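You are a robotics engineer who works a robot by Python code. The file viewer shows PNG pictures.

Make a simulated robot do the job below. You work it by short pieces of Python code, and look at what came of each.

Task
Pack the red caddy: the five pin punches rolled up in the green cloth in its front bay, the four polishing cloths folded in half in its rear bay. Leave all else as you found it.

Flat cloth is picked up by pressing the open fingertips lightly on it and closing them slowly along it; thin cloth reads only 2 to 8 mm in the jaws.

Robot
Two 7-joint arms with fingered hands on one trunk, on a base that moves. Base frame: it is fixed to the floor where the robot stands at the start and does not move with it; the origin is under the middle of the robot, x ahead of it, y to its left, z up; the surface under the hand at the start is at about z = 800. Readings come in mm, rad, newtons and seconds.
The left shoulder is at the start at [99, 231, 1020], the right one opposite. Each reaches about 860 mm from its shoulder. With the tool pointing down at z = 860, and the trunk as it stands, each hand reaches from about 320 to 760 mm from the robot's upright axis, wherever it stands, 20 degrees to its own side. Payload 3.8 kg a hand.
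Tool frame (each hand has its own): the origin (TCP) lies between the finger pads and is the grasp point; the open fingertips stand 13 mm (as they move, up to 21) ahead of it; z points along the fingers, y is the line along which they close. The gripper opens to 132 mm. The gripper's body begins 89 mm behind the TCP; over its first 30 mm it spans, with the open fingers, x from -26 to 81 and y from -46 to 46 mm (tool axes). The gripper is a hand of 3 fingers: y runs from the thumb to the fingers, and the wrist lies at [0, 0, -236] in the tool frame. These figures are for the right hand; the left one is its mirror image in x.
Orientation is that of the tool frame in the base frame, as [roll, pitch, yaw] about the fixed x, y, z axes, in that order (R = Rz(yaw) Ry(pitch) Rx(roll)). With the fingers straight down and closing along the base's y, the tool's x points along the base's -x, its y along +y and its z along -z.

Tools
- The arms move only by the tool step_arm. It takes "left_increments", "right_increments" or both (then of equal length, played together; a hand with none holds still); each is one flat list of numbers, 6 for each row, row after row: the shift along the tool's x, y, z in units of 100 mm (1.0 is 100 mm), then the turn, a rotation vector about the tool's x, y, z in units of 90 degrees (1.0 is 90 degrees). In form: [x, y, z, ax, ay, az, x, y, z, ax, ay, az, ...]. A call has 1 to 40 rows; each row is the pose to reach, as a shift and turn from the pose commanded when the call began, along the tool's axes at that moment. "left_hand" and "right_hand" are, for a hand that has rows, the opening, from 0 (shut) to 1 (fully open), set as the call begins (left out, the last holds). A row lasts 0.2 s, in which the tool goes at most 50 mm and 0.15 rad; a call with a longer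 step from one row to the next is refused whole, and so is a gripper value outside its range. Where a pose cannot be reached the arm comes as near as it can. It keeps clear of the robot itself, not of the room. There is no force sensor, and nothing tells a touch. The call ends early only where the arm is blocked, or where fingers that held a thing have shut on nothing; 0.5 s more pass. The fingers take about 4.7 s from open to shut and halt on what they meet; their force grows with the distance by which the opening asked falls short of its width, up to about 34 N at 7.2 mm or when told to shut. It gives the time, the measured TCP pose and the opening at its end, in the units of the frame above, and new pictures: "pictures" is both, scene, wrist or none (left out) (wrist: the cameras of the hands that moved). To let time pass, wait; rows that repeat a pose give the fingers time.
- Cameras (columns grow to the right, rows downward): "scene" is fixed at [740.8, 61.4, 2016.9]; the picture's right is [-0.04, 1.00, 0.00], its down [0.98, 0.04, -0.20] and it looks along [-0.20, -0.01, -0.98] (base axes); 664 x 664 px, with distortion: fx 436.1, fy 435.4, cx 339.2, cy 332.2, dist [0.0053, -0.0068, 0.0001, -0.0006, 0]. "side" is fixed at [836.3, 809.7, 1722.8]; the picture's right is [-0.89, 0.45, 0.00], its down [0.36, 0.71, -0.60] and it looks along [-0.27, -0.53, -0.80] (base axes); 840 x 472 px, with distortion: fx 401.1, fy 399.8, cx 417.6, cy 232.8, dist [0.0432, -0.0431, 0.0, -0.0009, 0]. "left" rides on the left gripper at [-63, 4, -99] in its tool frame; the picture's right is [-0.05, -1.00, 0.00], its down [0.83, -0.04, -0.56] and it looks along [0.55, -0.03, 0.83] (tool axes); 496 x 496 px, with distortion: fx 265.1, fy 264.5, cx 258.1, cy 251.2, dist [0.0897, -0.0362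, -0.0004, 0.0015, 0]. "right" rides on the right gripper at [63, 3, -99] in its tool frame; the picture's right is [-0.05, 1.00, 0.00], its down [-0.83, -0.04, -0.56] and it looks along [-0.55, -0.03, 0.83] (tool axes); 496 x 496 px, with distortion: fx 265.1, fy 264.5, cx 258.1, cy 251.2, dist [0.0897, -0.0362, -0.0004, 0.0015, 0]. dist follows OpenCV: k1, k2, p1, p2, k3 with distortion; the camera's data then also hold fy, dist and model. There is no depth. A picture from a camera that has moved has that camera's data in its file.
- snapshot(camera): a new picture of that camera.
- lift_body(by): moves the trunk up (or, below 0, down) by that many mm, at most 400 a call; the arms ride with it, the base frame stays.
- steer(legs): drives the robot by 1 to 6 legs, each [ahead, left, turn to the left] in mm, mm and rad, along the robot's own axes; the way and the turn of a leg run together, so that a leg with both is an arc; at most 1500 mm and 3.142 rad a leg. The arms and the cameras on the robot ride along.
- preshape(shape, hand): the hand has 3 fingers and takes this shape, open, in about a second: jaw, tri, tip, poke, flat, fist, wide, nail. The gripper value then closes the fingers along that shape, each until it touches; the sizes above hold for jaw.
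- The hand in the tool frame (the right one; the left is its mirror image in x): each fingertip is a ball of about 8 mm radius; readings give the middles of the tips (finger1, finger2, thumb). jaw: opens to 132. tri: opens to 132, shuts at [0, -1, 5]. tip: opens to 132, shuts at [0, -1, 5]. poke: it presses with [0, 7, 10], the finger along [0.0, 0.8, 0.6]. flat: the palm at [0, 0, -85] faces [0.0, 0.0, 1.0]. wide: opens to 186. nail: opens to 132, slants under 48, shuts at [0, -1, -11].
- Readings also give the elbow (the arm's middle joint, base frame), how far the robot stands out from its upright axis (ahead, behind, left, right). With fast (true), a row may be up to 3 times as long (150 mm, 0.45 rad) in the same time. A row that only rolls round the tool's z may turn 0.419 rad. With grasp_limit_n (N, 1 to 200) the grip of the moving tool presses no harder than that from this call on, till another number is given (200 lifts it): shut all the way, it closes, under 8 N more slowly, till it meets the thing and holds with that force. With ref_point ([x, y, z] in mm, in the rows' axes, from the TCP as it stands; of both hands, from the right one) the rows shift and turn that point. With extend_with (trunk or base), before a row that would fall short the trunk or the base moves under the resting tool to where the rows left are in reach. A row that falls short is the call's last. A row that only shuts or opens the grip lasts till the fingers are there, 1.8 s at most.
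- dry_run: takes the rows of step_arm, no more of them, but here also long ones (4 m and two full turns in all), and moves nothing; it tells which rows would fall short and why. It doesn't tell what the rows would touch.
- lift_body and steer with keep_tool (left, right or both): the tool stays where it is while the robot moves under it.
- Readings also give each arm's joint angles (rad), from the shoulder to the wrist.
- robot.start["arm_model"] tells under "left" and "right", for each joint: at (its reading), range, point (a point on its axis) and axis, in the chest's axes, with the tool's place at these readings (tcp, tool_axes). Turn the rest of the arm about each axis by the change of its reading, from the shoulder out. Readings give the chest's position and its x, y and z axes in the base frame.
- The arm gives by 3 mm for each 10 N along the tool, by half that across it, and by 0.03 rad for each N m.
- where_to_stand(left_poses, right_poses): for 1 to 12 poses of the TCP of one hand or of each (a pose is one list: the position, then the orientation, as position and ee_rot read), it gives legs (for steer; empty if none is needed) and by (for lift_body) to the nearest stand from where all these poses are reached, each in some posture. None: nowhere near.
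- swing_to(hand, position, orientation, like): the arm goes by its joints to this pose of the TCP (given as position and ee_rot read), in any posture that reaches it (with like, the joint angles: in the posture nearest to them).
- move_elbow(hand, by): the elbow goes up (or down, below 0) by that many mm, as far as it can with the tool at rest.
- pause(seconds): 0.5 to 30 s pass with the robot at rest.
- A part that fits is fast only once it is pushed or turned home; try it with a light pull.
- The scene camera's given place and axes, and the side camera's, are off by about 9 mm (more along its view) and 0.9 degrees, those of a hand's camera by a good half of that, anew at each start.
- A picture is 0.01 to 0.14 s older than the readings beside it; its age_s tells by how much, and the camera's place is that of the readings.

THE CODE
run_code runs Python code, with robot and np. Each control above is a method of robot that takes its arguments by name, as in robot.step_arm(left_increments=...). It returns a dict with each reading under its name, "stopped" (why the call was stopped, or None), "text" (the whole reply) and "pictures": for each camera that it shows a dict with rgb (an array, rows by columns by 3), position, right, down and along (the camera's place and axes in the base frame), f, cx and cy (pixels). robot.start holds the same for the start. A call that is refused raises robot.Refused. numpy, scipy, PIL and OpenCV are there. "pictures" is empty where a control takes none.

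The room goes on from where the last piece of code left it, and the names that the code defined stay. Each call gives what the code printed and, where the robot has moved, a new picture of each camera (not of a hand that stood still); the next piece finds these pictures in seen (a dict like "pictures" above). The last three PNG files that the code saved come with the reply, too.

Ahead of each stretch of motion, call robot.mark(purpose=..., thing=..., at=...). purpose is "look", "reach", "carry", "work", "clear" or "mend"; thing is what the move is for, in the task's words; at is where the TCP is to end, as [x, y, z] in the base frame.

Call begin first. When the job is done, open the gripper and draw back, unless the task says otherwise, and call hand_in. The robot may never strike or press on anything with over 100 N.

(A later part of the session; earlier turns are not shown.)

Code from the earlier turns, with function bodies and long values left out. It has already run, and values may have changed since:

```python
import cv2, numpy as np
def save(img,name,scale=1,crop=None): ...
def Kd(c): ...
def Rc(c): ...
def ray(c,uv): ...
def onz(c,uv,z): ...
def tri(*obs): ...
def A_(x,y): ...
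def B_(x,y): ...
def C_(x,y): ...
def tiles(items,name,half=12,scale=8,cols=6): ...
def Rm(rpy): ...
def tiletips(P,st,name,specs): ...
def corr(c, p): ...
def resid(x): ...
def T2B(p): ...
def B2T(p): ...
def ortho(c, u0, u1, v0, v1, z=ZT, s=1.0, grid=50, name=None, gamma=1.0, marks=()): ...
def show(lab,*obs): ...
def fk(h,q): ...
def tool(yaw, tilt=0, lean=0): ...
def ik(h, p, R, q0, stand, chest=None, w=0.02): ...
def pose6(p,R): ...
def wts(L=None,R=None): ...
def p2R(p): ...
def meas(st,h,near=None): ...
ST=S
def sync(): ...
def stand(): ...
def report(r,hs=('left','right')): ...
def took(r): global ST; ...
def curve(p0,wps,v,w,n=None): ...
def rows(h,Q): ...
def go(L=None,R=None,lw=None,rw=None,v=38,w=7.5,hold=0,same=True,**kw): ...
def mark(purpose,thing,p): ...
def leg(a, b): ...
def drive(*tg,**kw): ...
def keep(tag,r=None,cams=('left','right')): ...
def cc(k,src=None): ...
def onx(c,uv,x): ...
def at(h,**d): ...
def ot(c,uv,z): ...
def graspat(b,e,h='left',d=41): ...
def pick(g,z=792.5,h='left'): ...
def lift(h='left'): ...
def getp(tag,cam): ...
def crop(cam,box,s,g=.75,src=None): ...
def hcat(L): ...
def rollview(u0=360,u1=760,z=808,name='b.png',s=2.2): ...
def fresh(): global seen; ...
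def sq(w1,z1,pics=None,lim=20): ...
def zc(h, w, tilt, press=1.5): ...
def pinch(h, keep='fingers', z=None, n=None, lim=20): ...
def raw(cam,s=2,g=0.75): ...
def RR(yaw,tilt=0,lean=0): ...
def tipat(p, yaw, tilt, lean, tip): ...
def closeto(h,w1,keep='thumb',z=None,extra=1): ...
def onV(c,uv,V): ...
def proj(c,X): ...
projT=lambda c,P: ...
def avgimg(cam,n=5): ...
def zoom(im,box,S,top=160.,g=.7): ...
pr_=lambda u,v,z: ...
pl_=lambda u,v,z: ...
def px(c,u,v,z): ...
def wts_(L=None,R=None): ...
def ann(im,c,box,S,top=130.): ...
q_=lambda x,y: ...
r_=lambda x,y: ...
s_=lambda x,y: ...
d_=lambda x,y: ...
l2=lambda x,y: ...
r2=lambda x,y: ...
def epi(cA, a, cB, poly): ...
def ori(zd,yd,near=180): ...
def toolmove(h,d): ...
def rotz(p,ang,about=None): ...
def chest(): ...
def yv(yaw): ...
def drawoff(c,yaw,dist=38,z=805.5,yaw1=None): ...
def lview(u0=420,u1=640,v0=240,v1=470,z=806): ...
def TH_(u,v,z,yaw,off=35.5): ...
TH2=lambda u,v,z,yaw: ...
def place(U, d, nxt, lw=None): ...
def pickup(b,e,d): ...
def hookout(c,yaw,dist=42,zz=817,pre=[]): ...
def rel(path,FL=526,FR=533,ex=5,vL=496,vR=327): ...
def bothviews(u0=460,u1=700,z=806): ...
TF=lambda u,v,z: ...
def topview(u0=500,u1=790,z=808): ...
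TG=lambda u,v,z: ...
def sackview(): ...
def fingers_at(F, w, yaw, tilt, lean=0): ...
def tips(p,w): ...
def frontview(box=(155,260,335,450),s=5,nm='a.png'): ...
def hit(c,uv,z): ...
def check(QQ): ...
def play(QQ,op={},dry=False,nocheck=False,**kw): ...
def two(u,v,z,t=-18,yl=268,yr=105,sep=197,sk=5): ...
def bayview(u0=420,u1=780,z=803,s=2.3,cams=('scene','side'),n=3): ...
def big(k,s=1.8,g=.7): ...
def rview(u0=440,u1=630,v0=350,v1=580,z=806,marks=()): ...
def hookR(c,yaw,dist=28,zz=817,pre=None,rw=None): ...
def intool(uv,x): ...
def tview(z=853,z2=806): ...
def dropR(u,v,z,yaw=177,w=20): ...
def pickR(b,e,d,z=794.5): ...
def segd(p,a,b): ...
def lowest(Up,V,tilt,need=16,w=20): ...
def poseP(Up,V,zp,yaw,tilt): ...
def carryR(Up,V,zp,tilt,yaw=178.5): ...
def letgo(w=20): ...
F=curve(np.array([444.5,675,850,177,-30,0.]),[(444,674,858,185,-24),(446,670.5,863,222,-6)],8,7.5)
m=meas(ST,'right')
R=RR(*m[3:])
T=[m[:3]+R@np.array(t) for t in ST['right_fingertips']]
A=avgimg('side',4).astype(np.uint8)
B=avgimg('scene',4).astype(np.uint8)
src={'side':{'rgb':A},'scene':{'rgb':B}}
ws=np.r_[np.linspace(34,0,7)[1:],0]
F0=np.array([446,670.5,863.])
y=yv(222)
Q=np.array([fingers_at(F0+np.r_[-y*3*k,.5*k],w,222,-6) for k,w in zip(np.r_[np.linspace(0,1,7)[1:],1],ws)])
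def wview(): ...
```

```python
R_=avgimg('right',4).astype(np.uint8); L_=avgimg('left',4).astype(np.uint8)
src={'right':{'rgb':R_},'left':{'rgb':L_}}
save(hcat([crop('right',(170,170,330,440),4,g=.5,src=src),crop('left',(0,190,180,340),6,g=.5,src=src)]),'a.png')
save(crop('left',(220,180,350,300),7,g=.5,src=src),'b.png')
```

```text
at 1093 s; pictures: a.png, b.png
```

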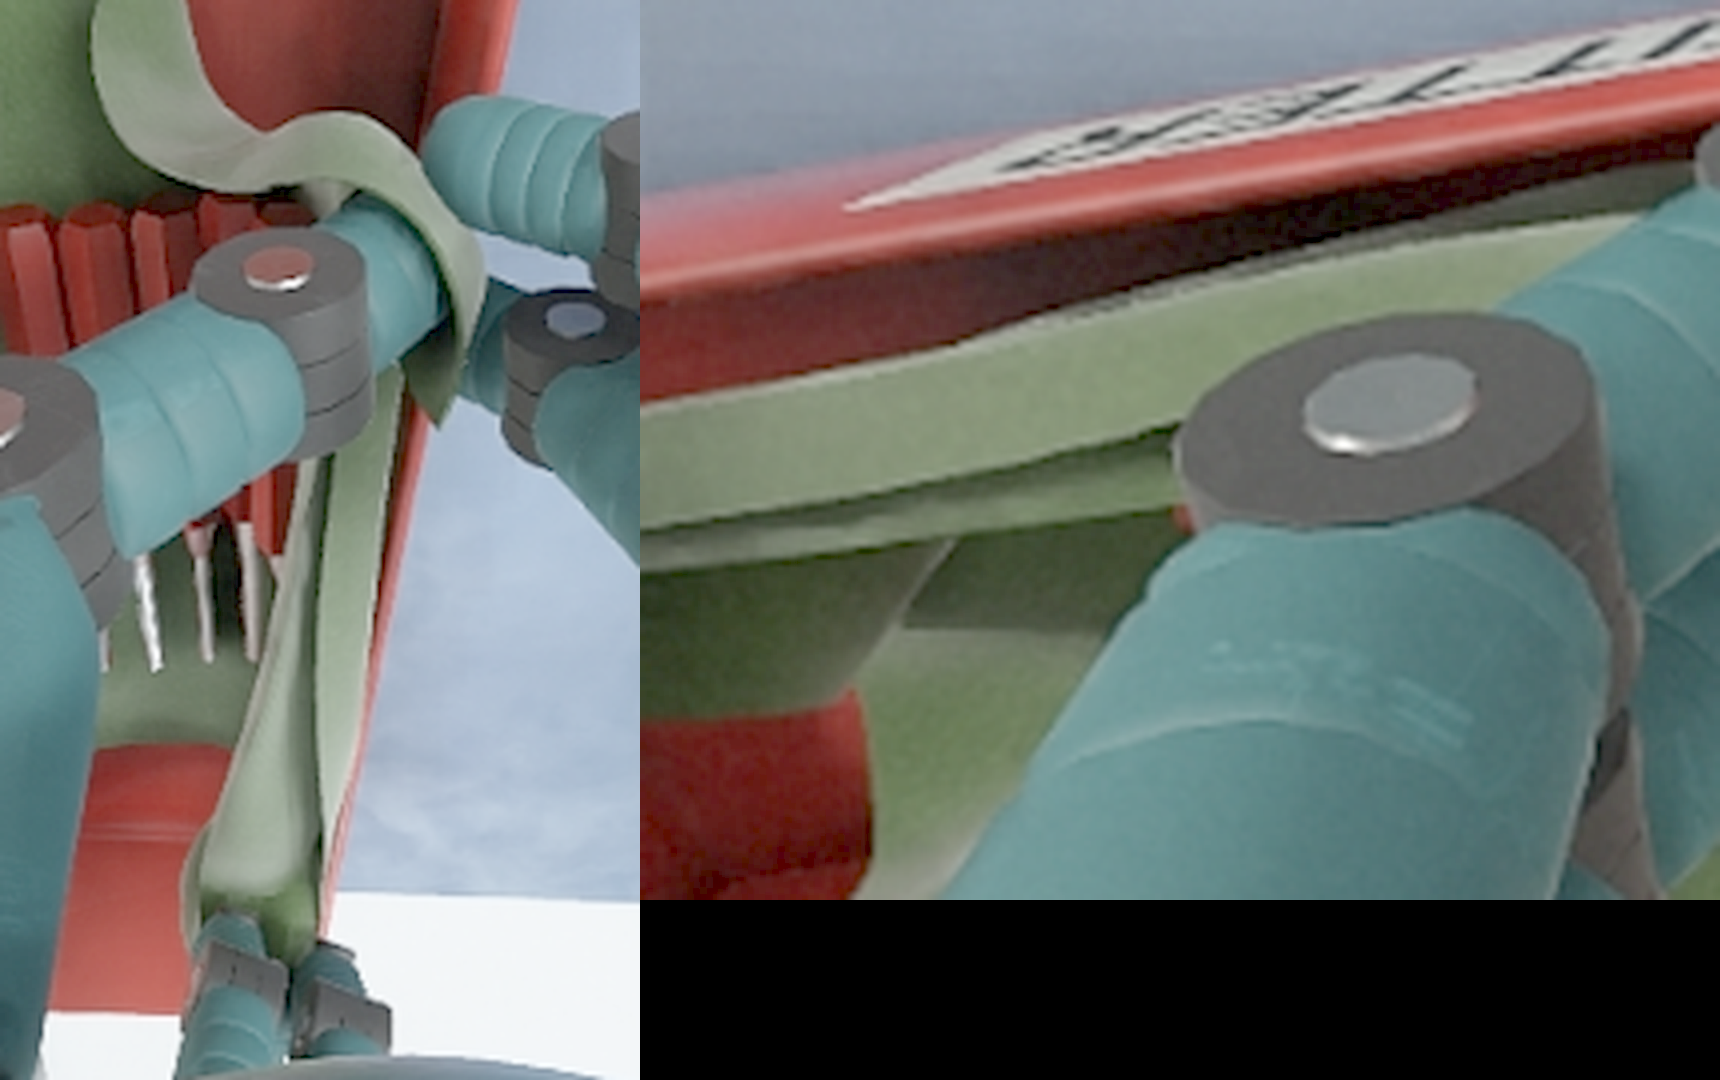

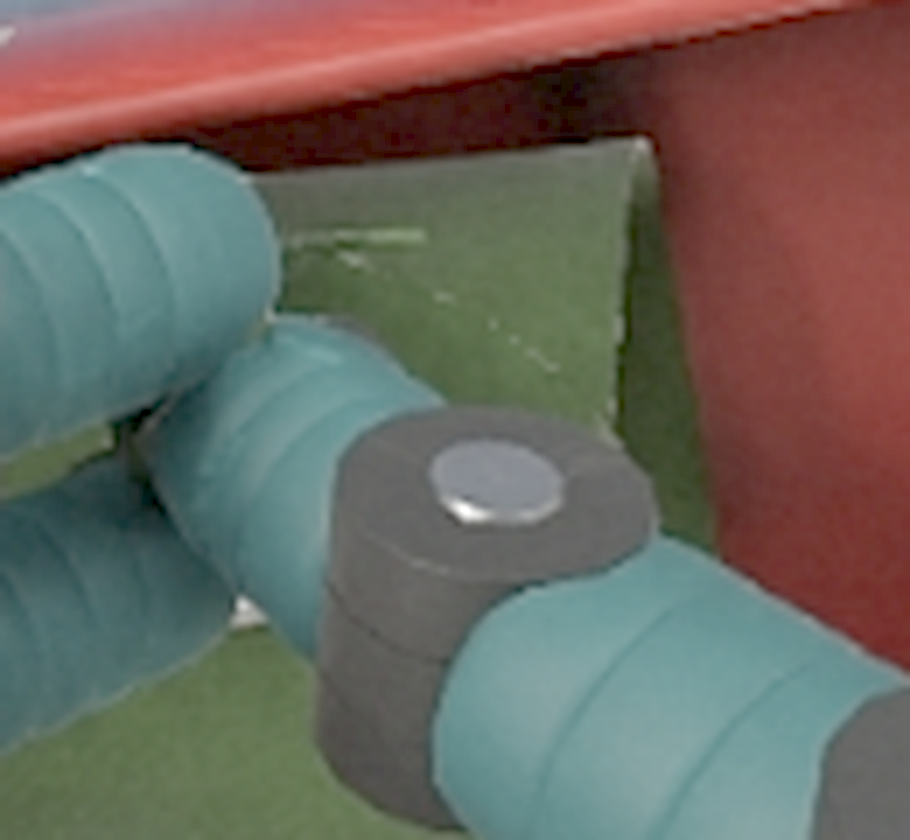

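```python
bayview(u0=420,u1=680,z=810,s=2.4)
save(ortho(cc('right'),440,600,590,900,z=812,s=4,grid=10,gamma=.55),'a.png')
```

```text
at 1093 s; pictures: b.png, a.png
```

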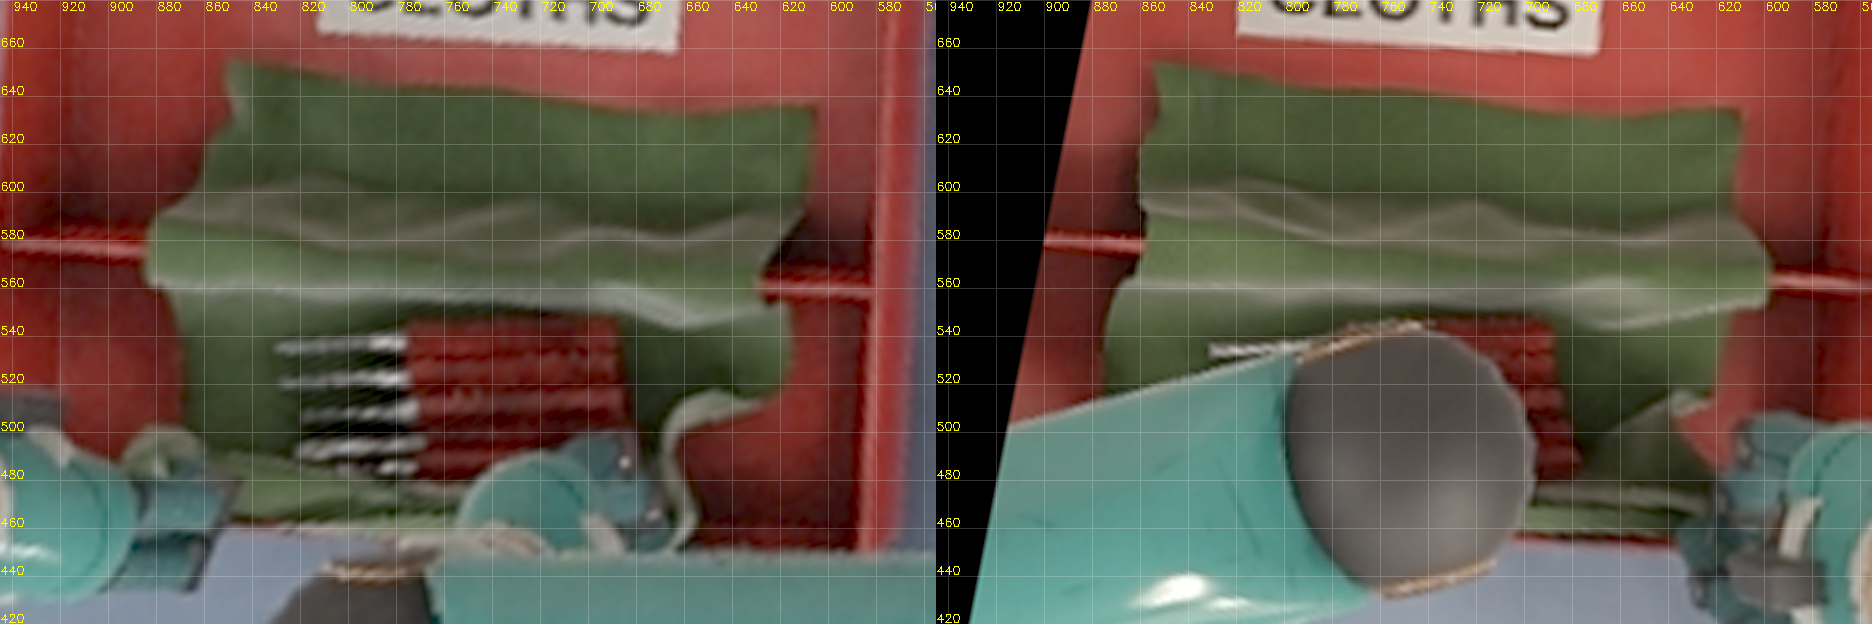

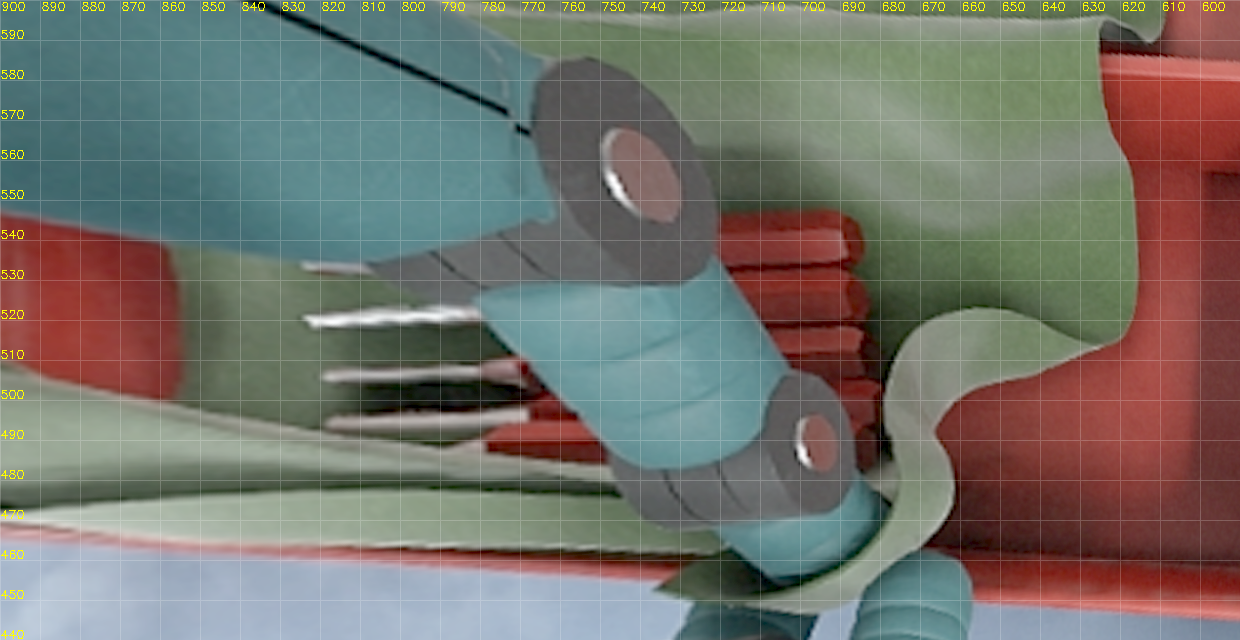

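```python
mark('work','green cloth',(484,650,916))
r=go(L=[(488,835,910,246,22,0)],R=[(484,650,916,182,8,0)],v=5,w=3)
wview()
save(ortho(cc('right'),440,600,590,900,z=812,s=4,grid=10,gamma=.55),'c.png')
```

```text
t 1094.8 stopped None
  left [488.9 831.9 910.1 246.1  22.1  -0. ] off [ 0.9 -3.1  0.1  0.1  0.1 -0. ] w 0.0 tips [[-12.0, 4.9, 5.5], [11.4, 5.1, 6.1], [-0.1, -4.0, 4.2]]
  right [485.8 649.  915.5 182.1   8.    0.3] off [ 1.8 -1.  -0.5  0.1  0.   0.3] w 0.0 tips [[12.0, 14.8, 3.1], [-12.6, 7.8, 7.2], [0.4, 4.2, 1.8]]
at 1095 s; pictures: scene, right, left, side, a.png, b.png, c.png
```

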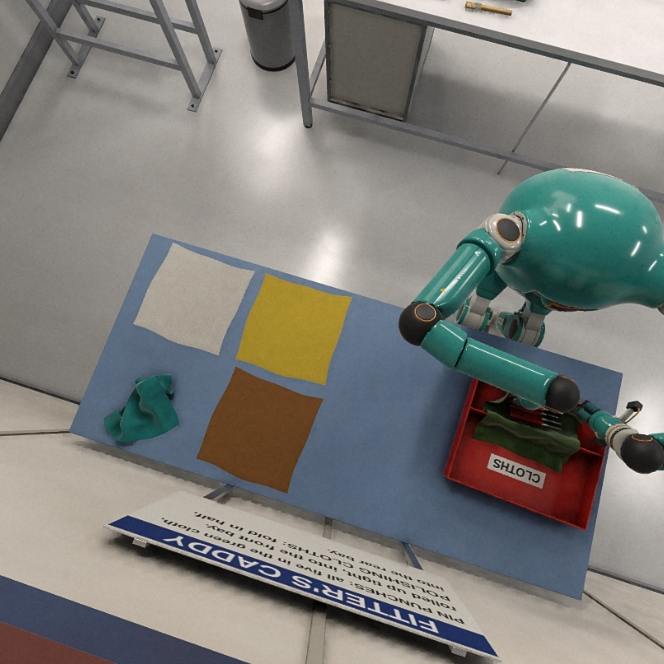

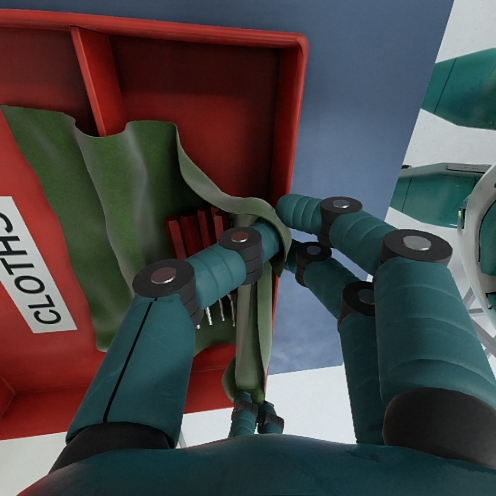

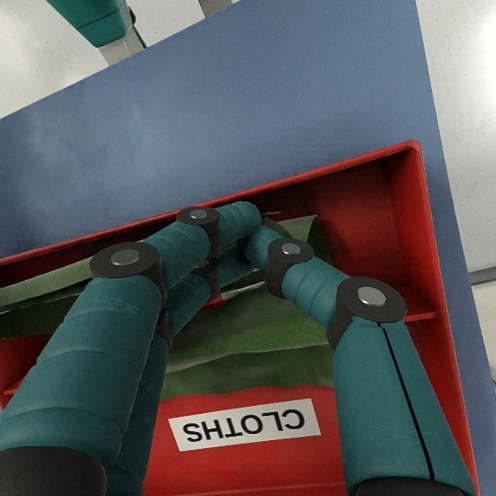

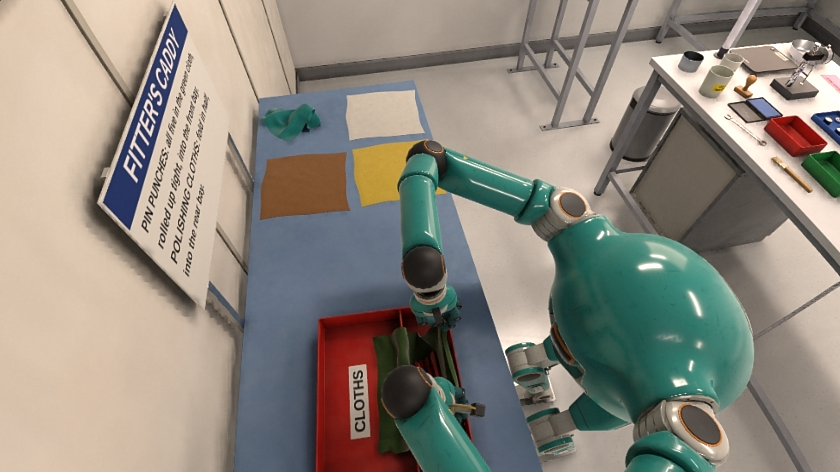

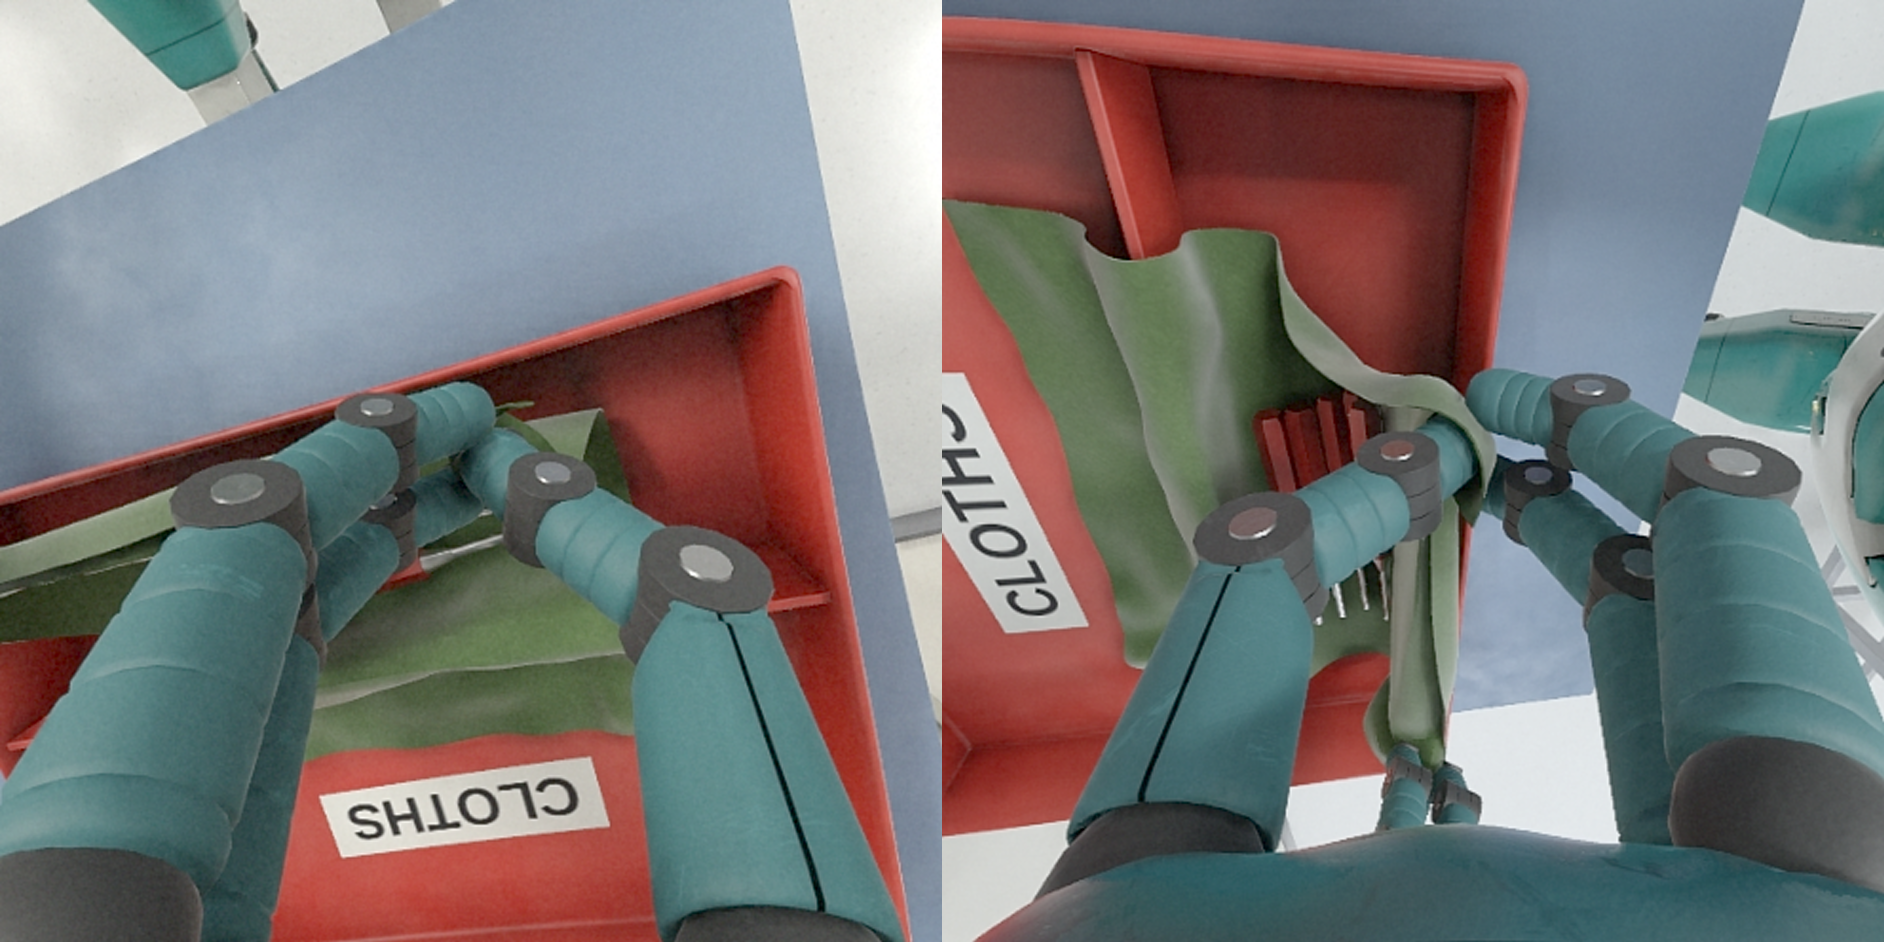

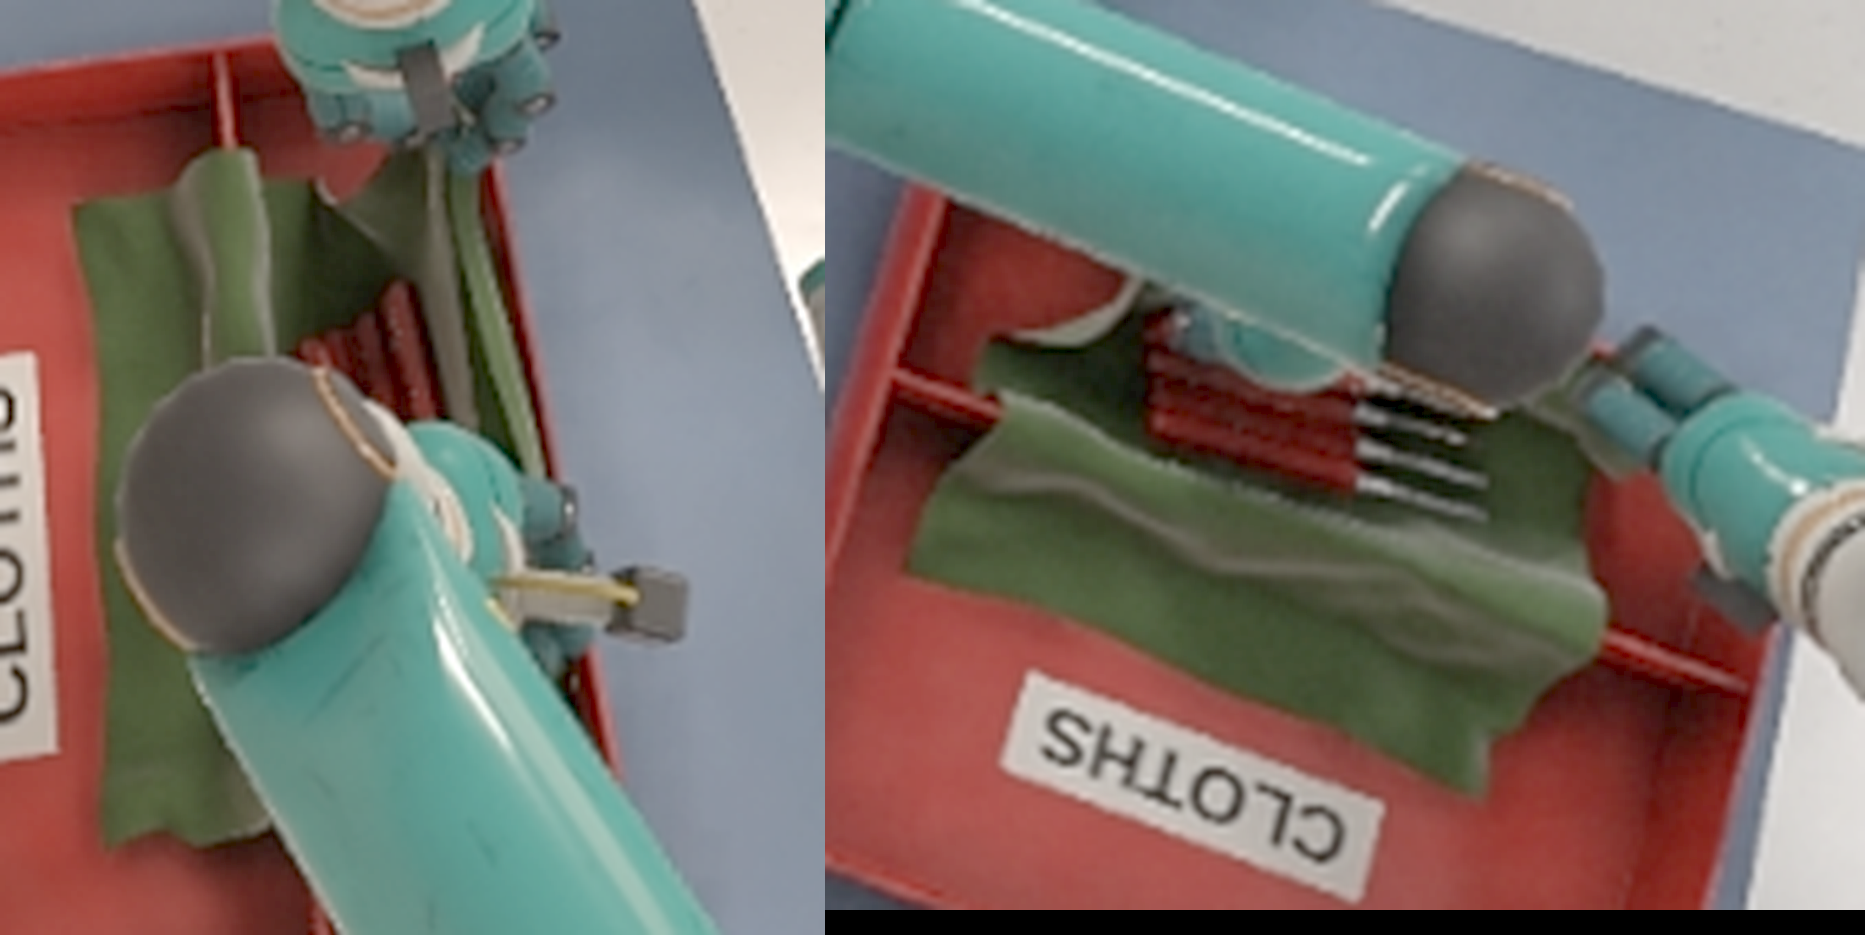

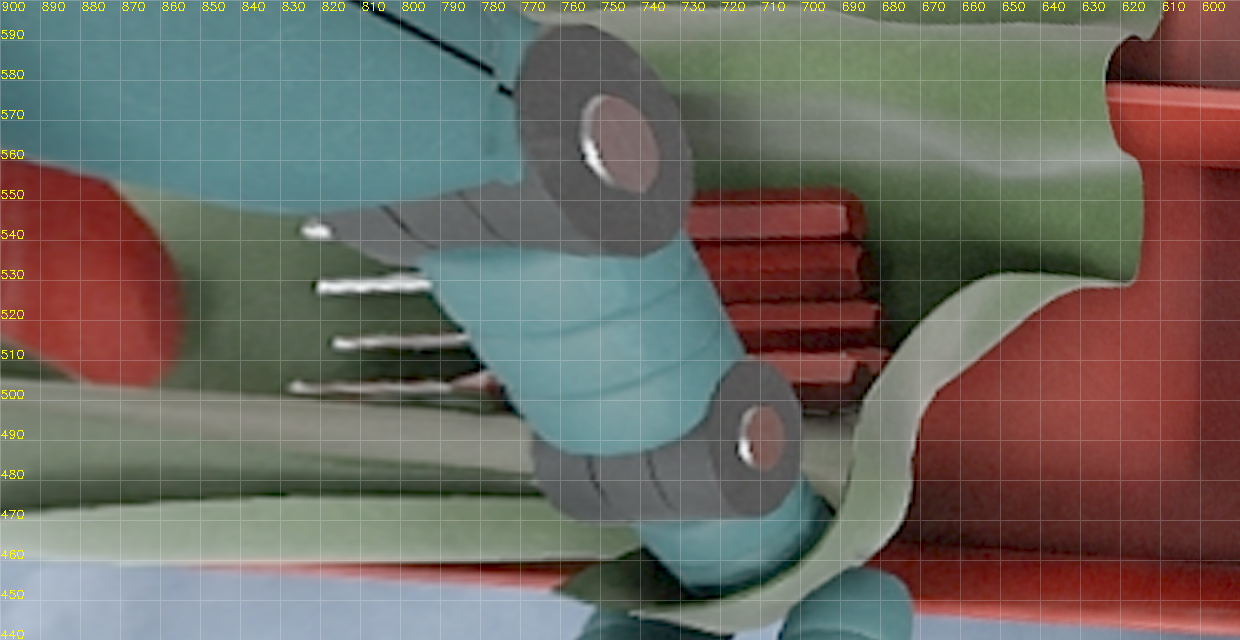

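```python
mark('work','green cloth',(540,652,876))
r=go(L=[(520,833,906,244,32,0),(541,832,890,242,40,0),(541,832,874,242,42,0)],R=[(518,652,911,182,18,0),(541,653,894,182,27,0),(541,653,878,182,30,0)],v=8,w=4)
wview()
save(ortho(cc('right'),440,600,590,900,z=830,s=4,grid=10,gamma=.55),'c.png')
```

```text
t 1097.7 stopped None
  left [541.3 829.5 874.1 242.1  42.    0.1] off [ 0.3 -2.5  0.1  0.1  0.   0.1] w 0.0 tips [[-12.0, 4.9, 5.5], [11.7, 4.7, 5.1], [-0.1, -4.0, 4.2]]
  right [541.8 651.2 877.2 182.3  30.    0.3] off [ 0.8 -1.8 -0.8  0.3  0.   0.3] w 0.0 tips [[12.0, 14.8, 3.1], [-12.6, 7.8, 7.2], [0.4, 4.2, 1.8]]
at 1098 s; pictures: scene, right, left, side, a.png, b.png, c.png
```

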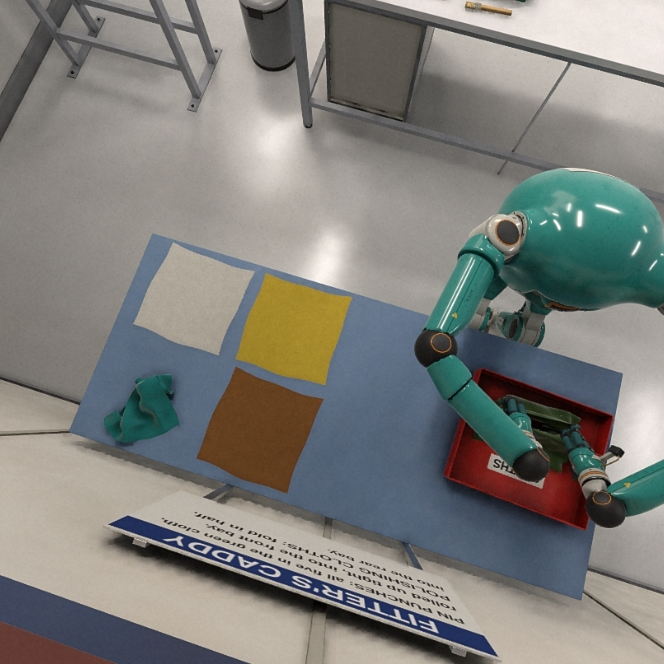

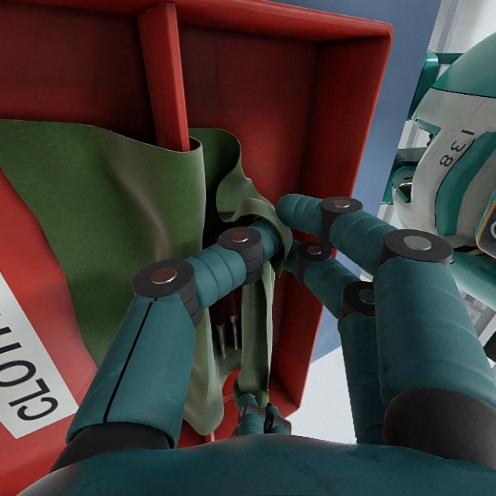

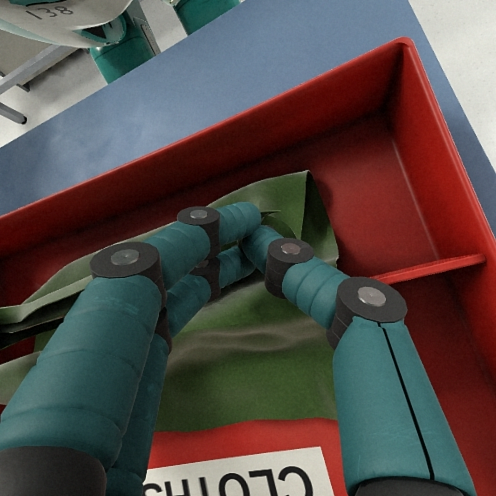

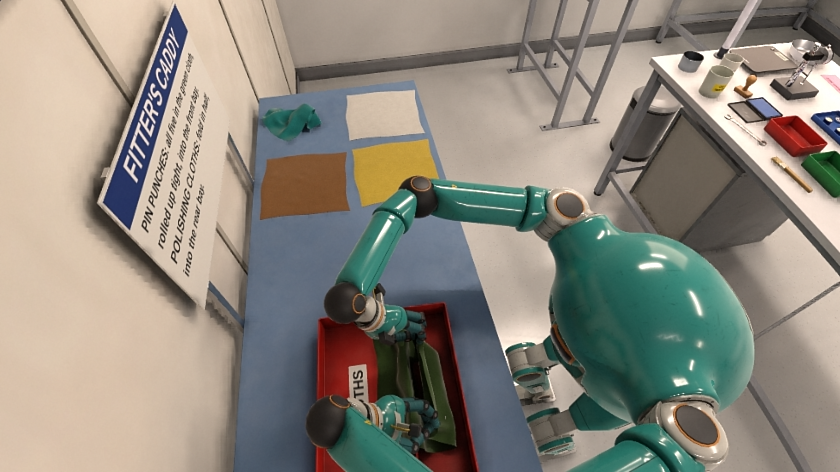

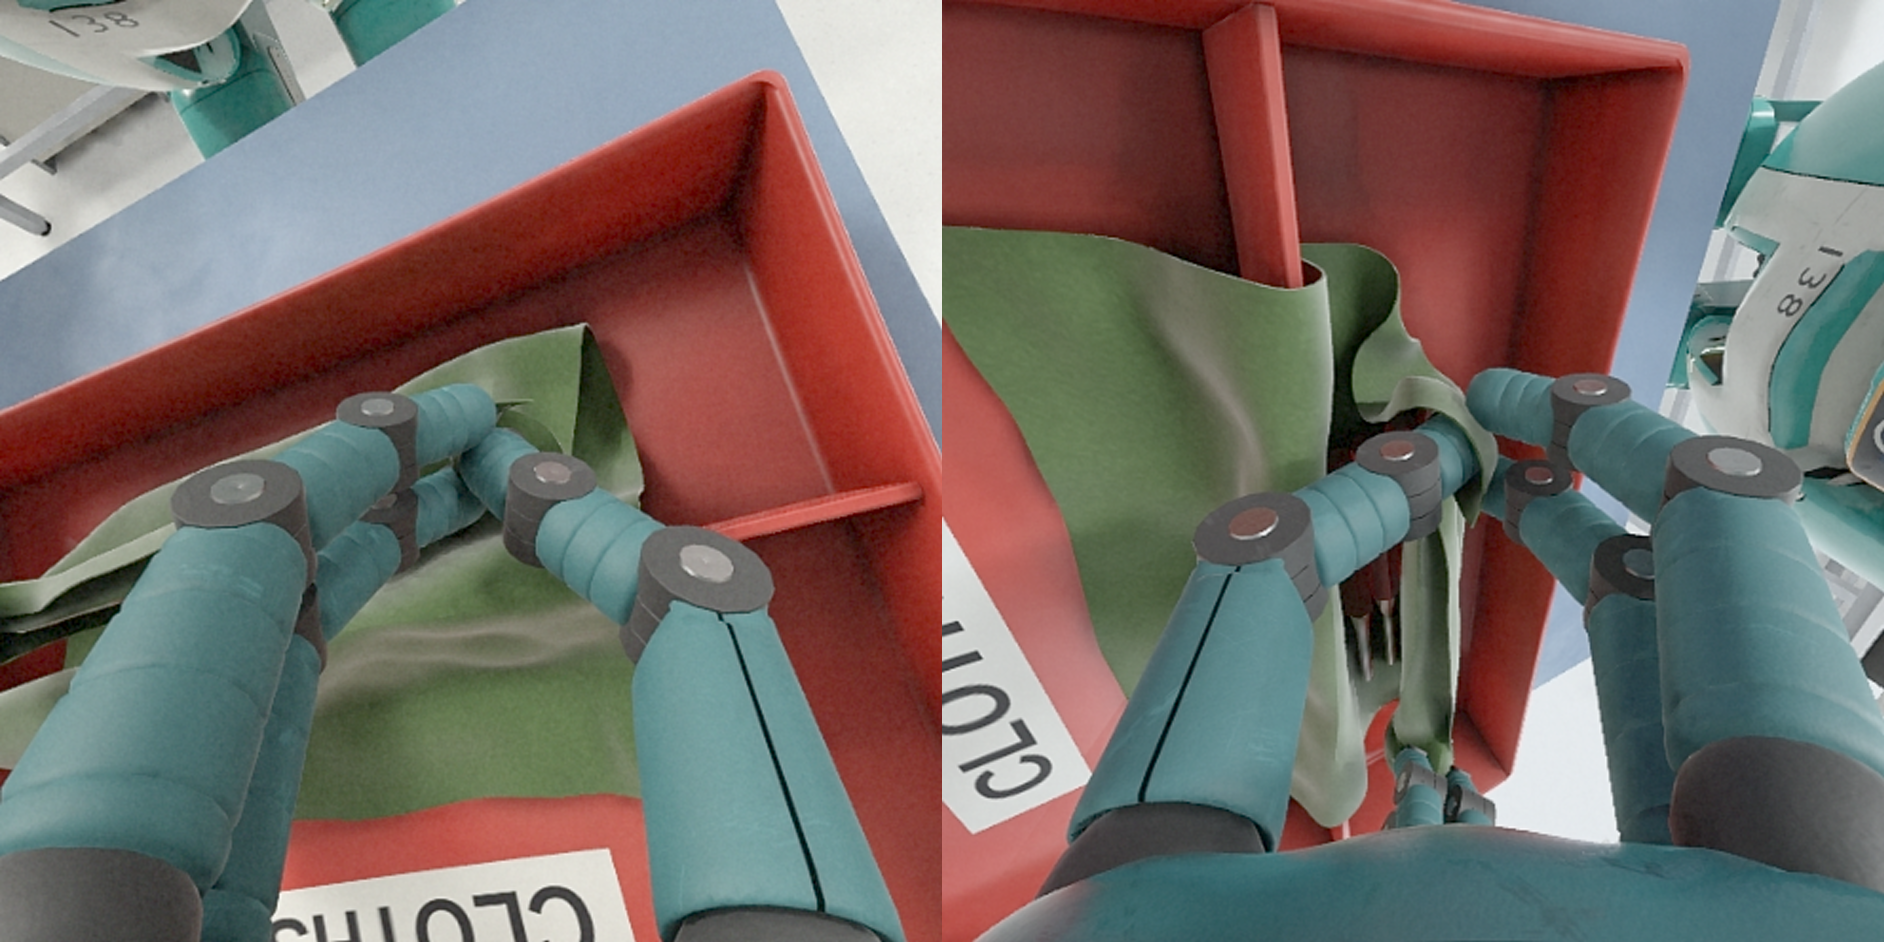

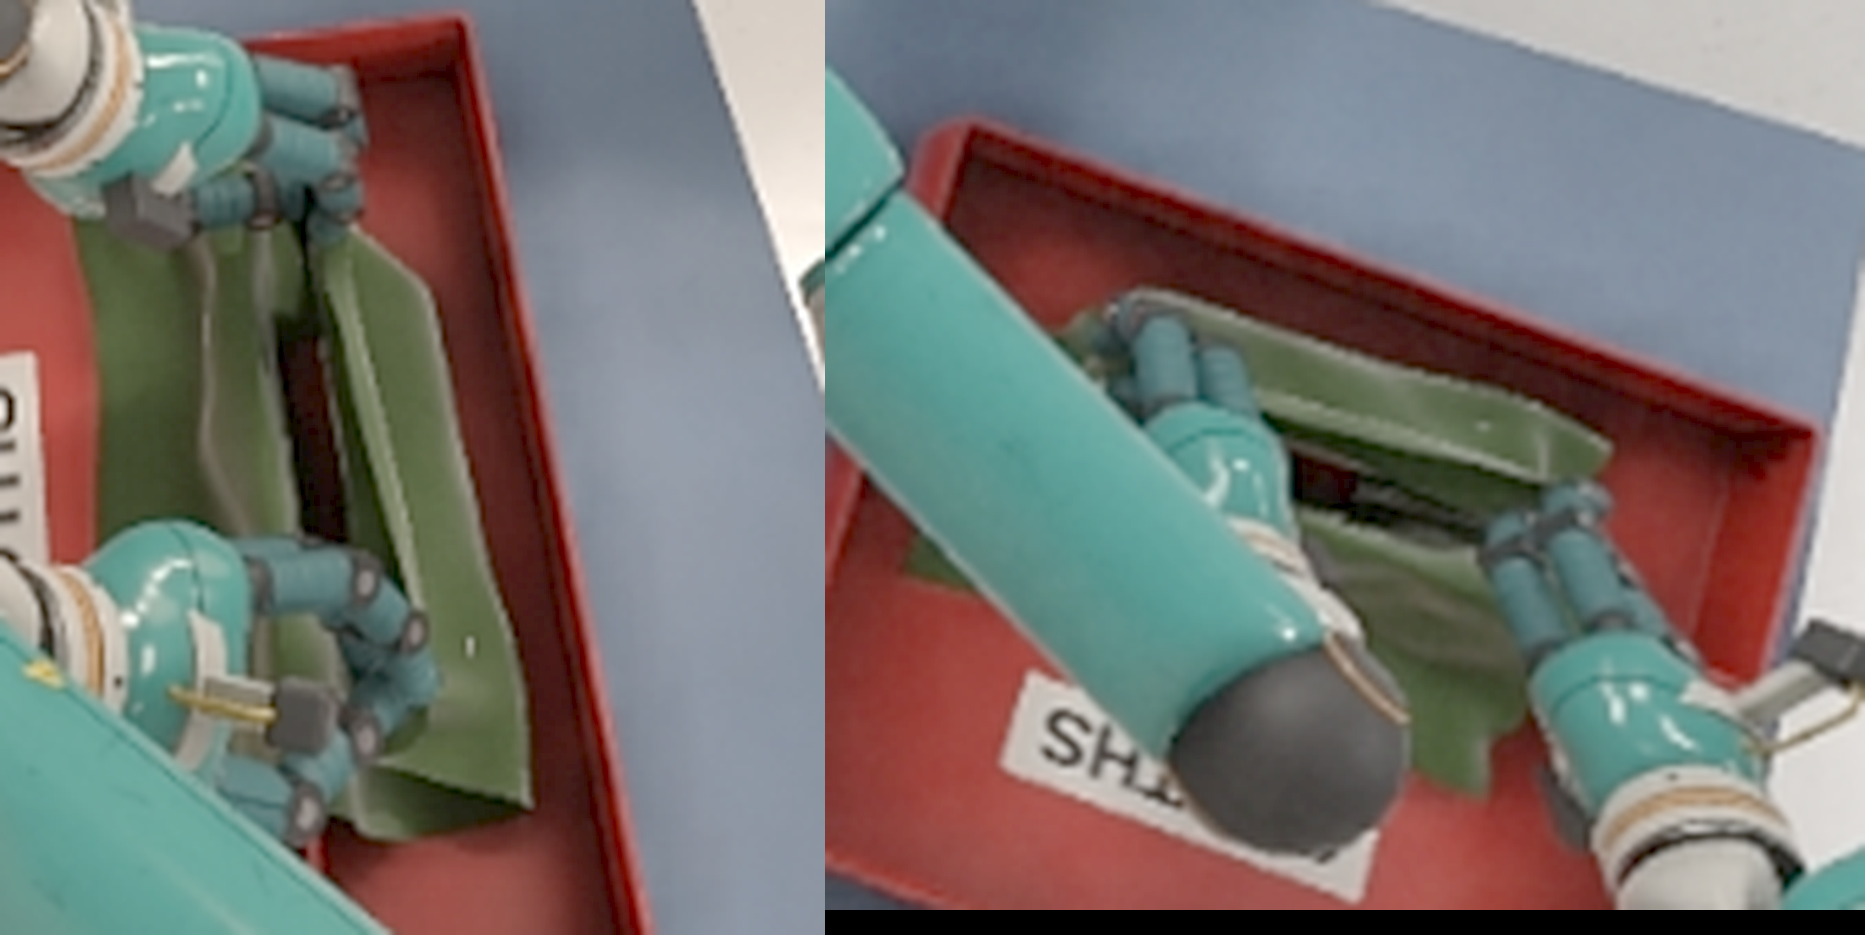

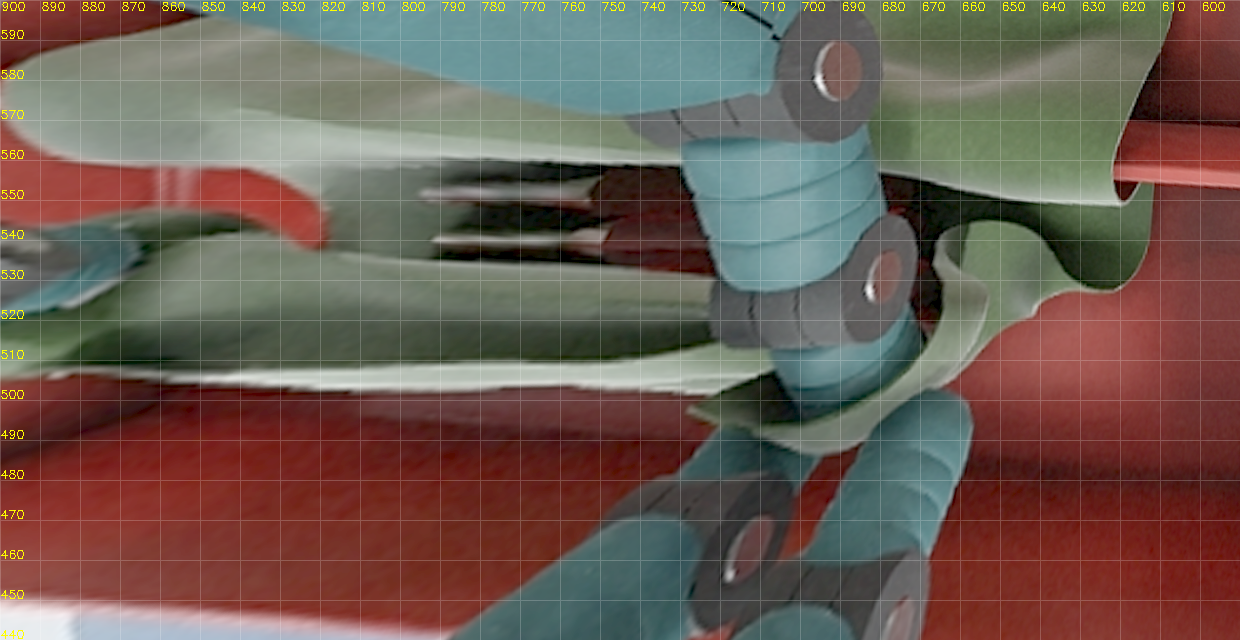

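```python
mark('work','green cloth',(505,652,950))
r=go(L=[(524,832,900,246,28,0),(512,832,922,250,14,0),(510,832,946,252,6,0)],R=[(521,653,904,182,18,0),(508,653,927,182,8,0),(505,653,951,182,2,0)],v=8,w=4)
wview()
save(ortho(cc('right'),440,660,590,900,z=815,s=4,grid=10,gamma=.55),'c.png')
```

```text
t 1100.8 stopped None
  left [510.8 829.5 946.3 252.1   5.9   0.3] off [ 0.8 -2.5  0.3  0.1 -0.1  0.3] w 0.0 tips [[-12.0, 4.9, 5.5], [11.7, 4.7, 5.1], [-0.1, -4.0, 4.2]]
  right [505.5 652.1 950.1 182.3   2.    0.3] off [ 0.5 -0.9 -0.9  0.3 -0.   0.3] w 0.0 tips [[12.1, 13.3, 1.9], [-12.6, 7.8, 7.2], [0.4, 4.2, 1.8]]
at 1102 s; pictures: scene, right, left, side, a.png, b.png, c.png
```

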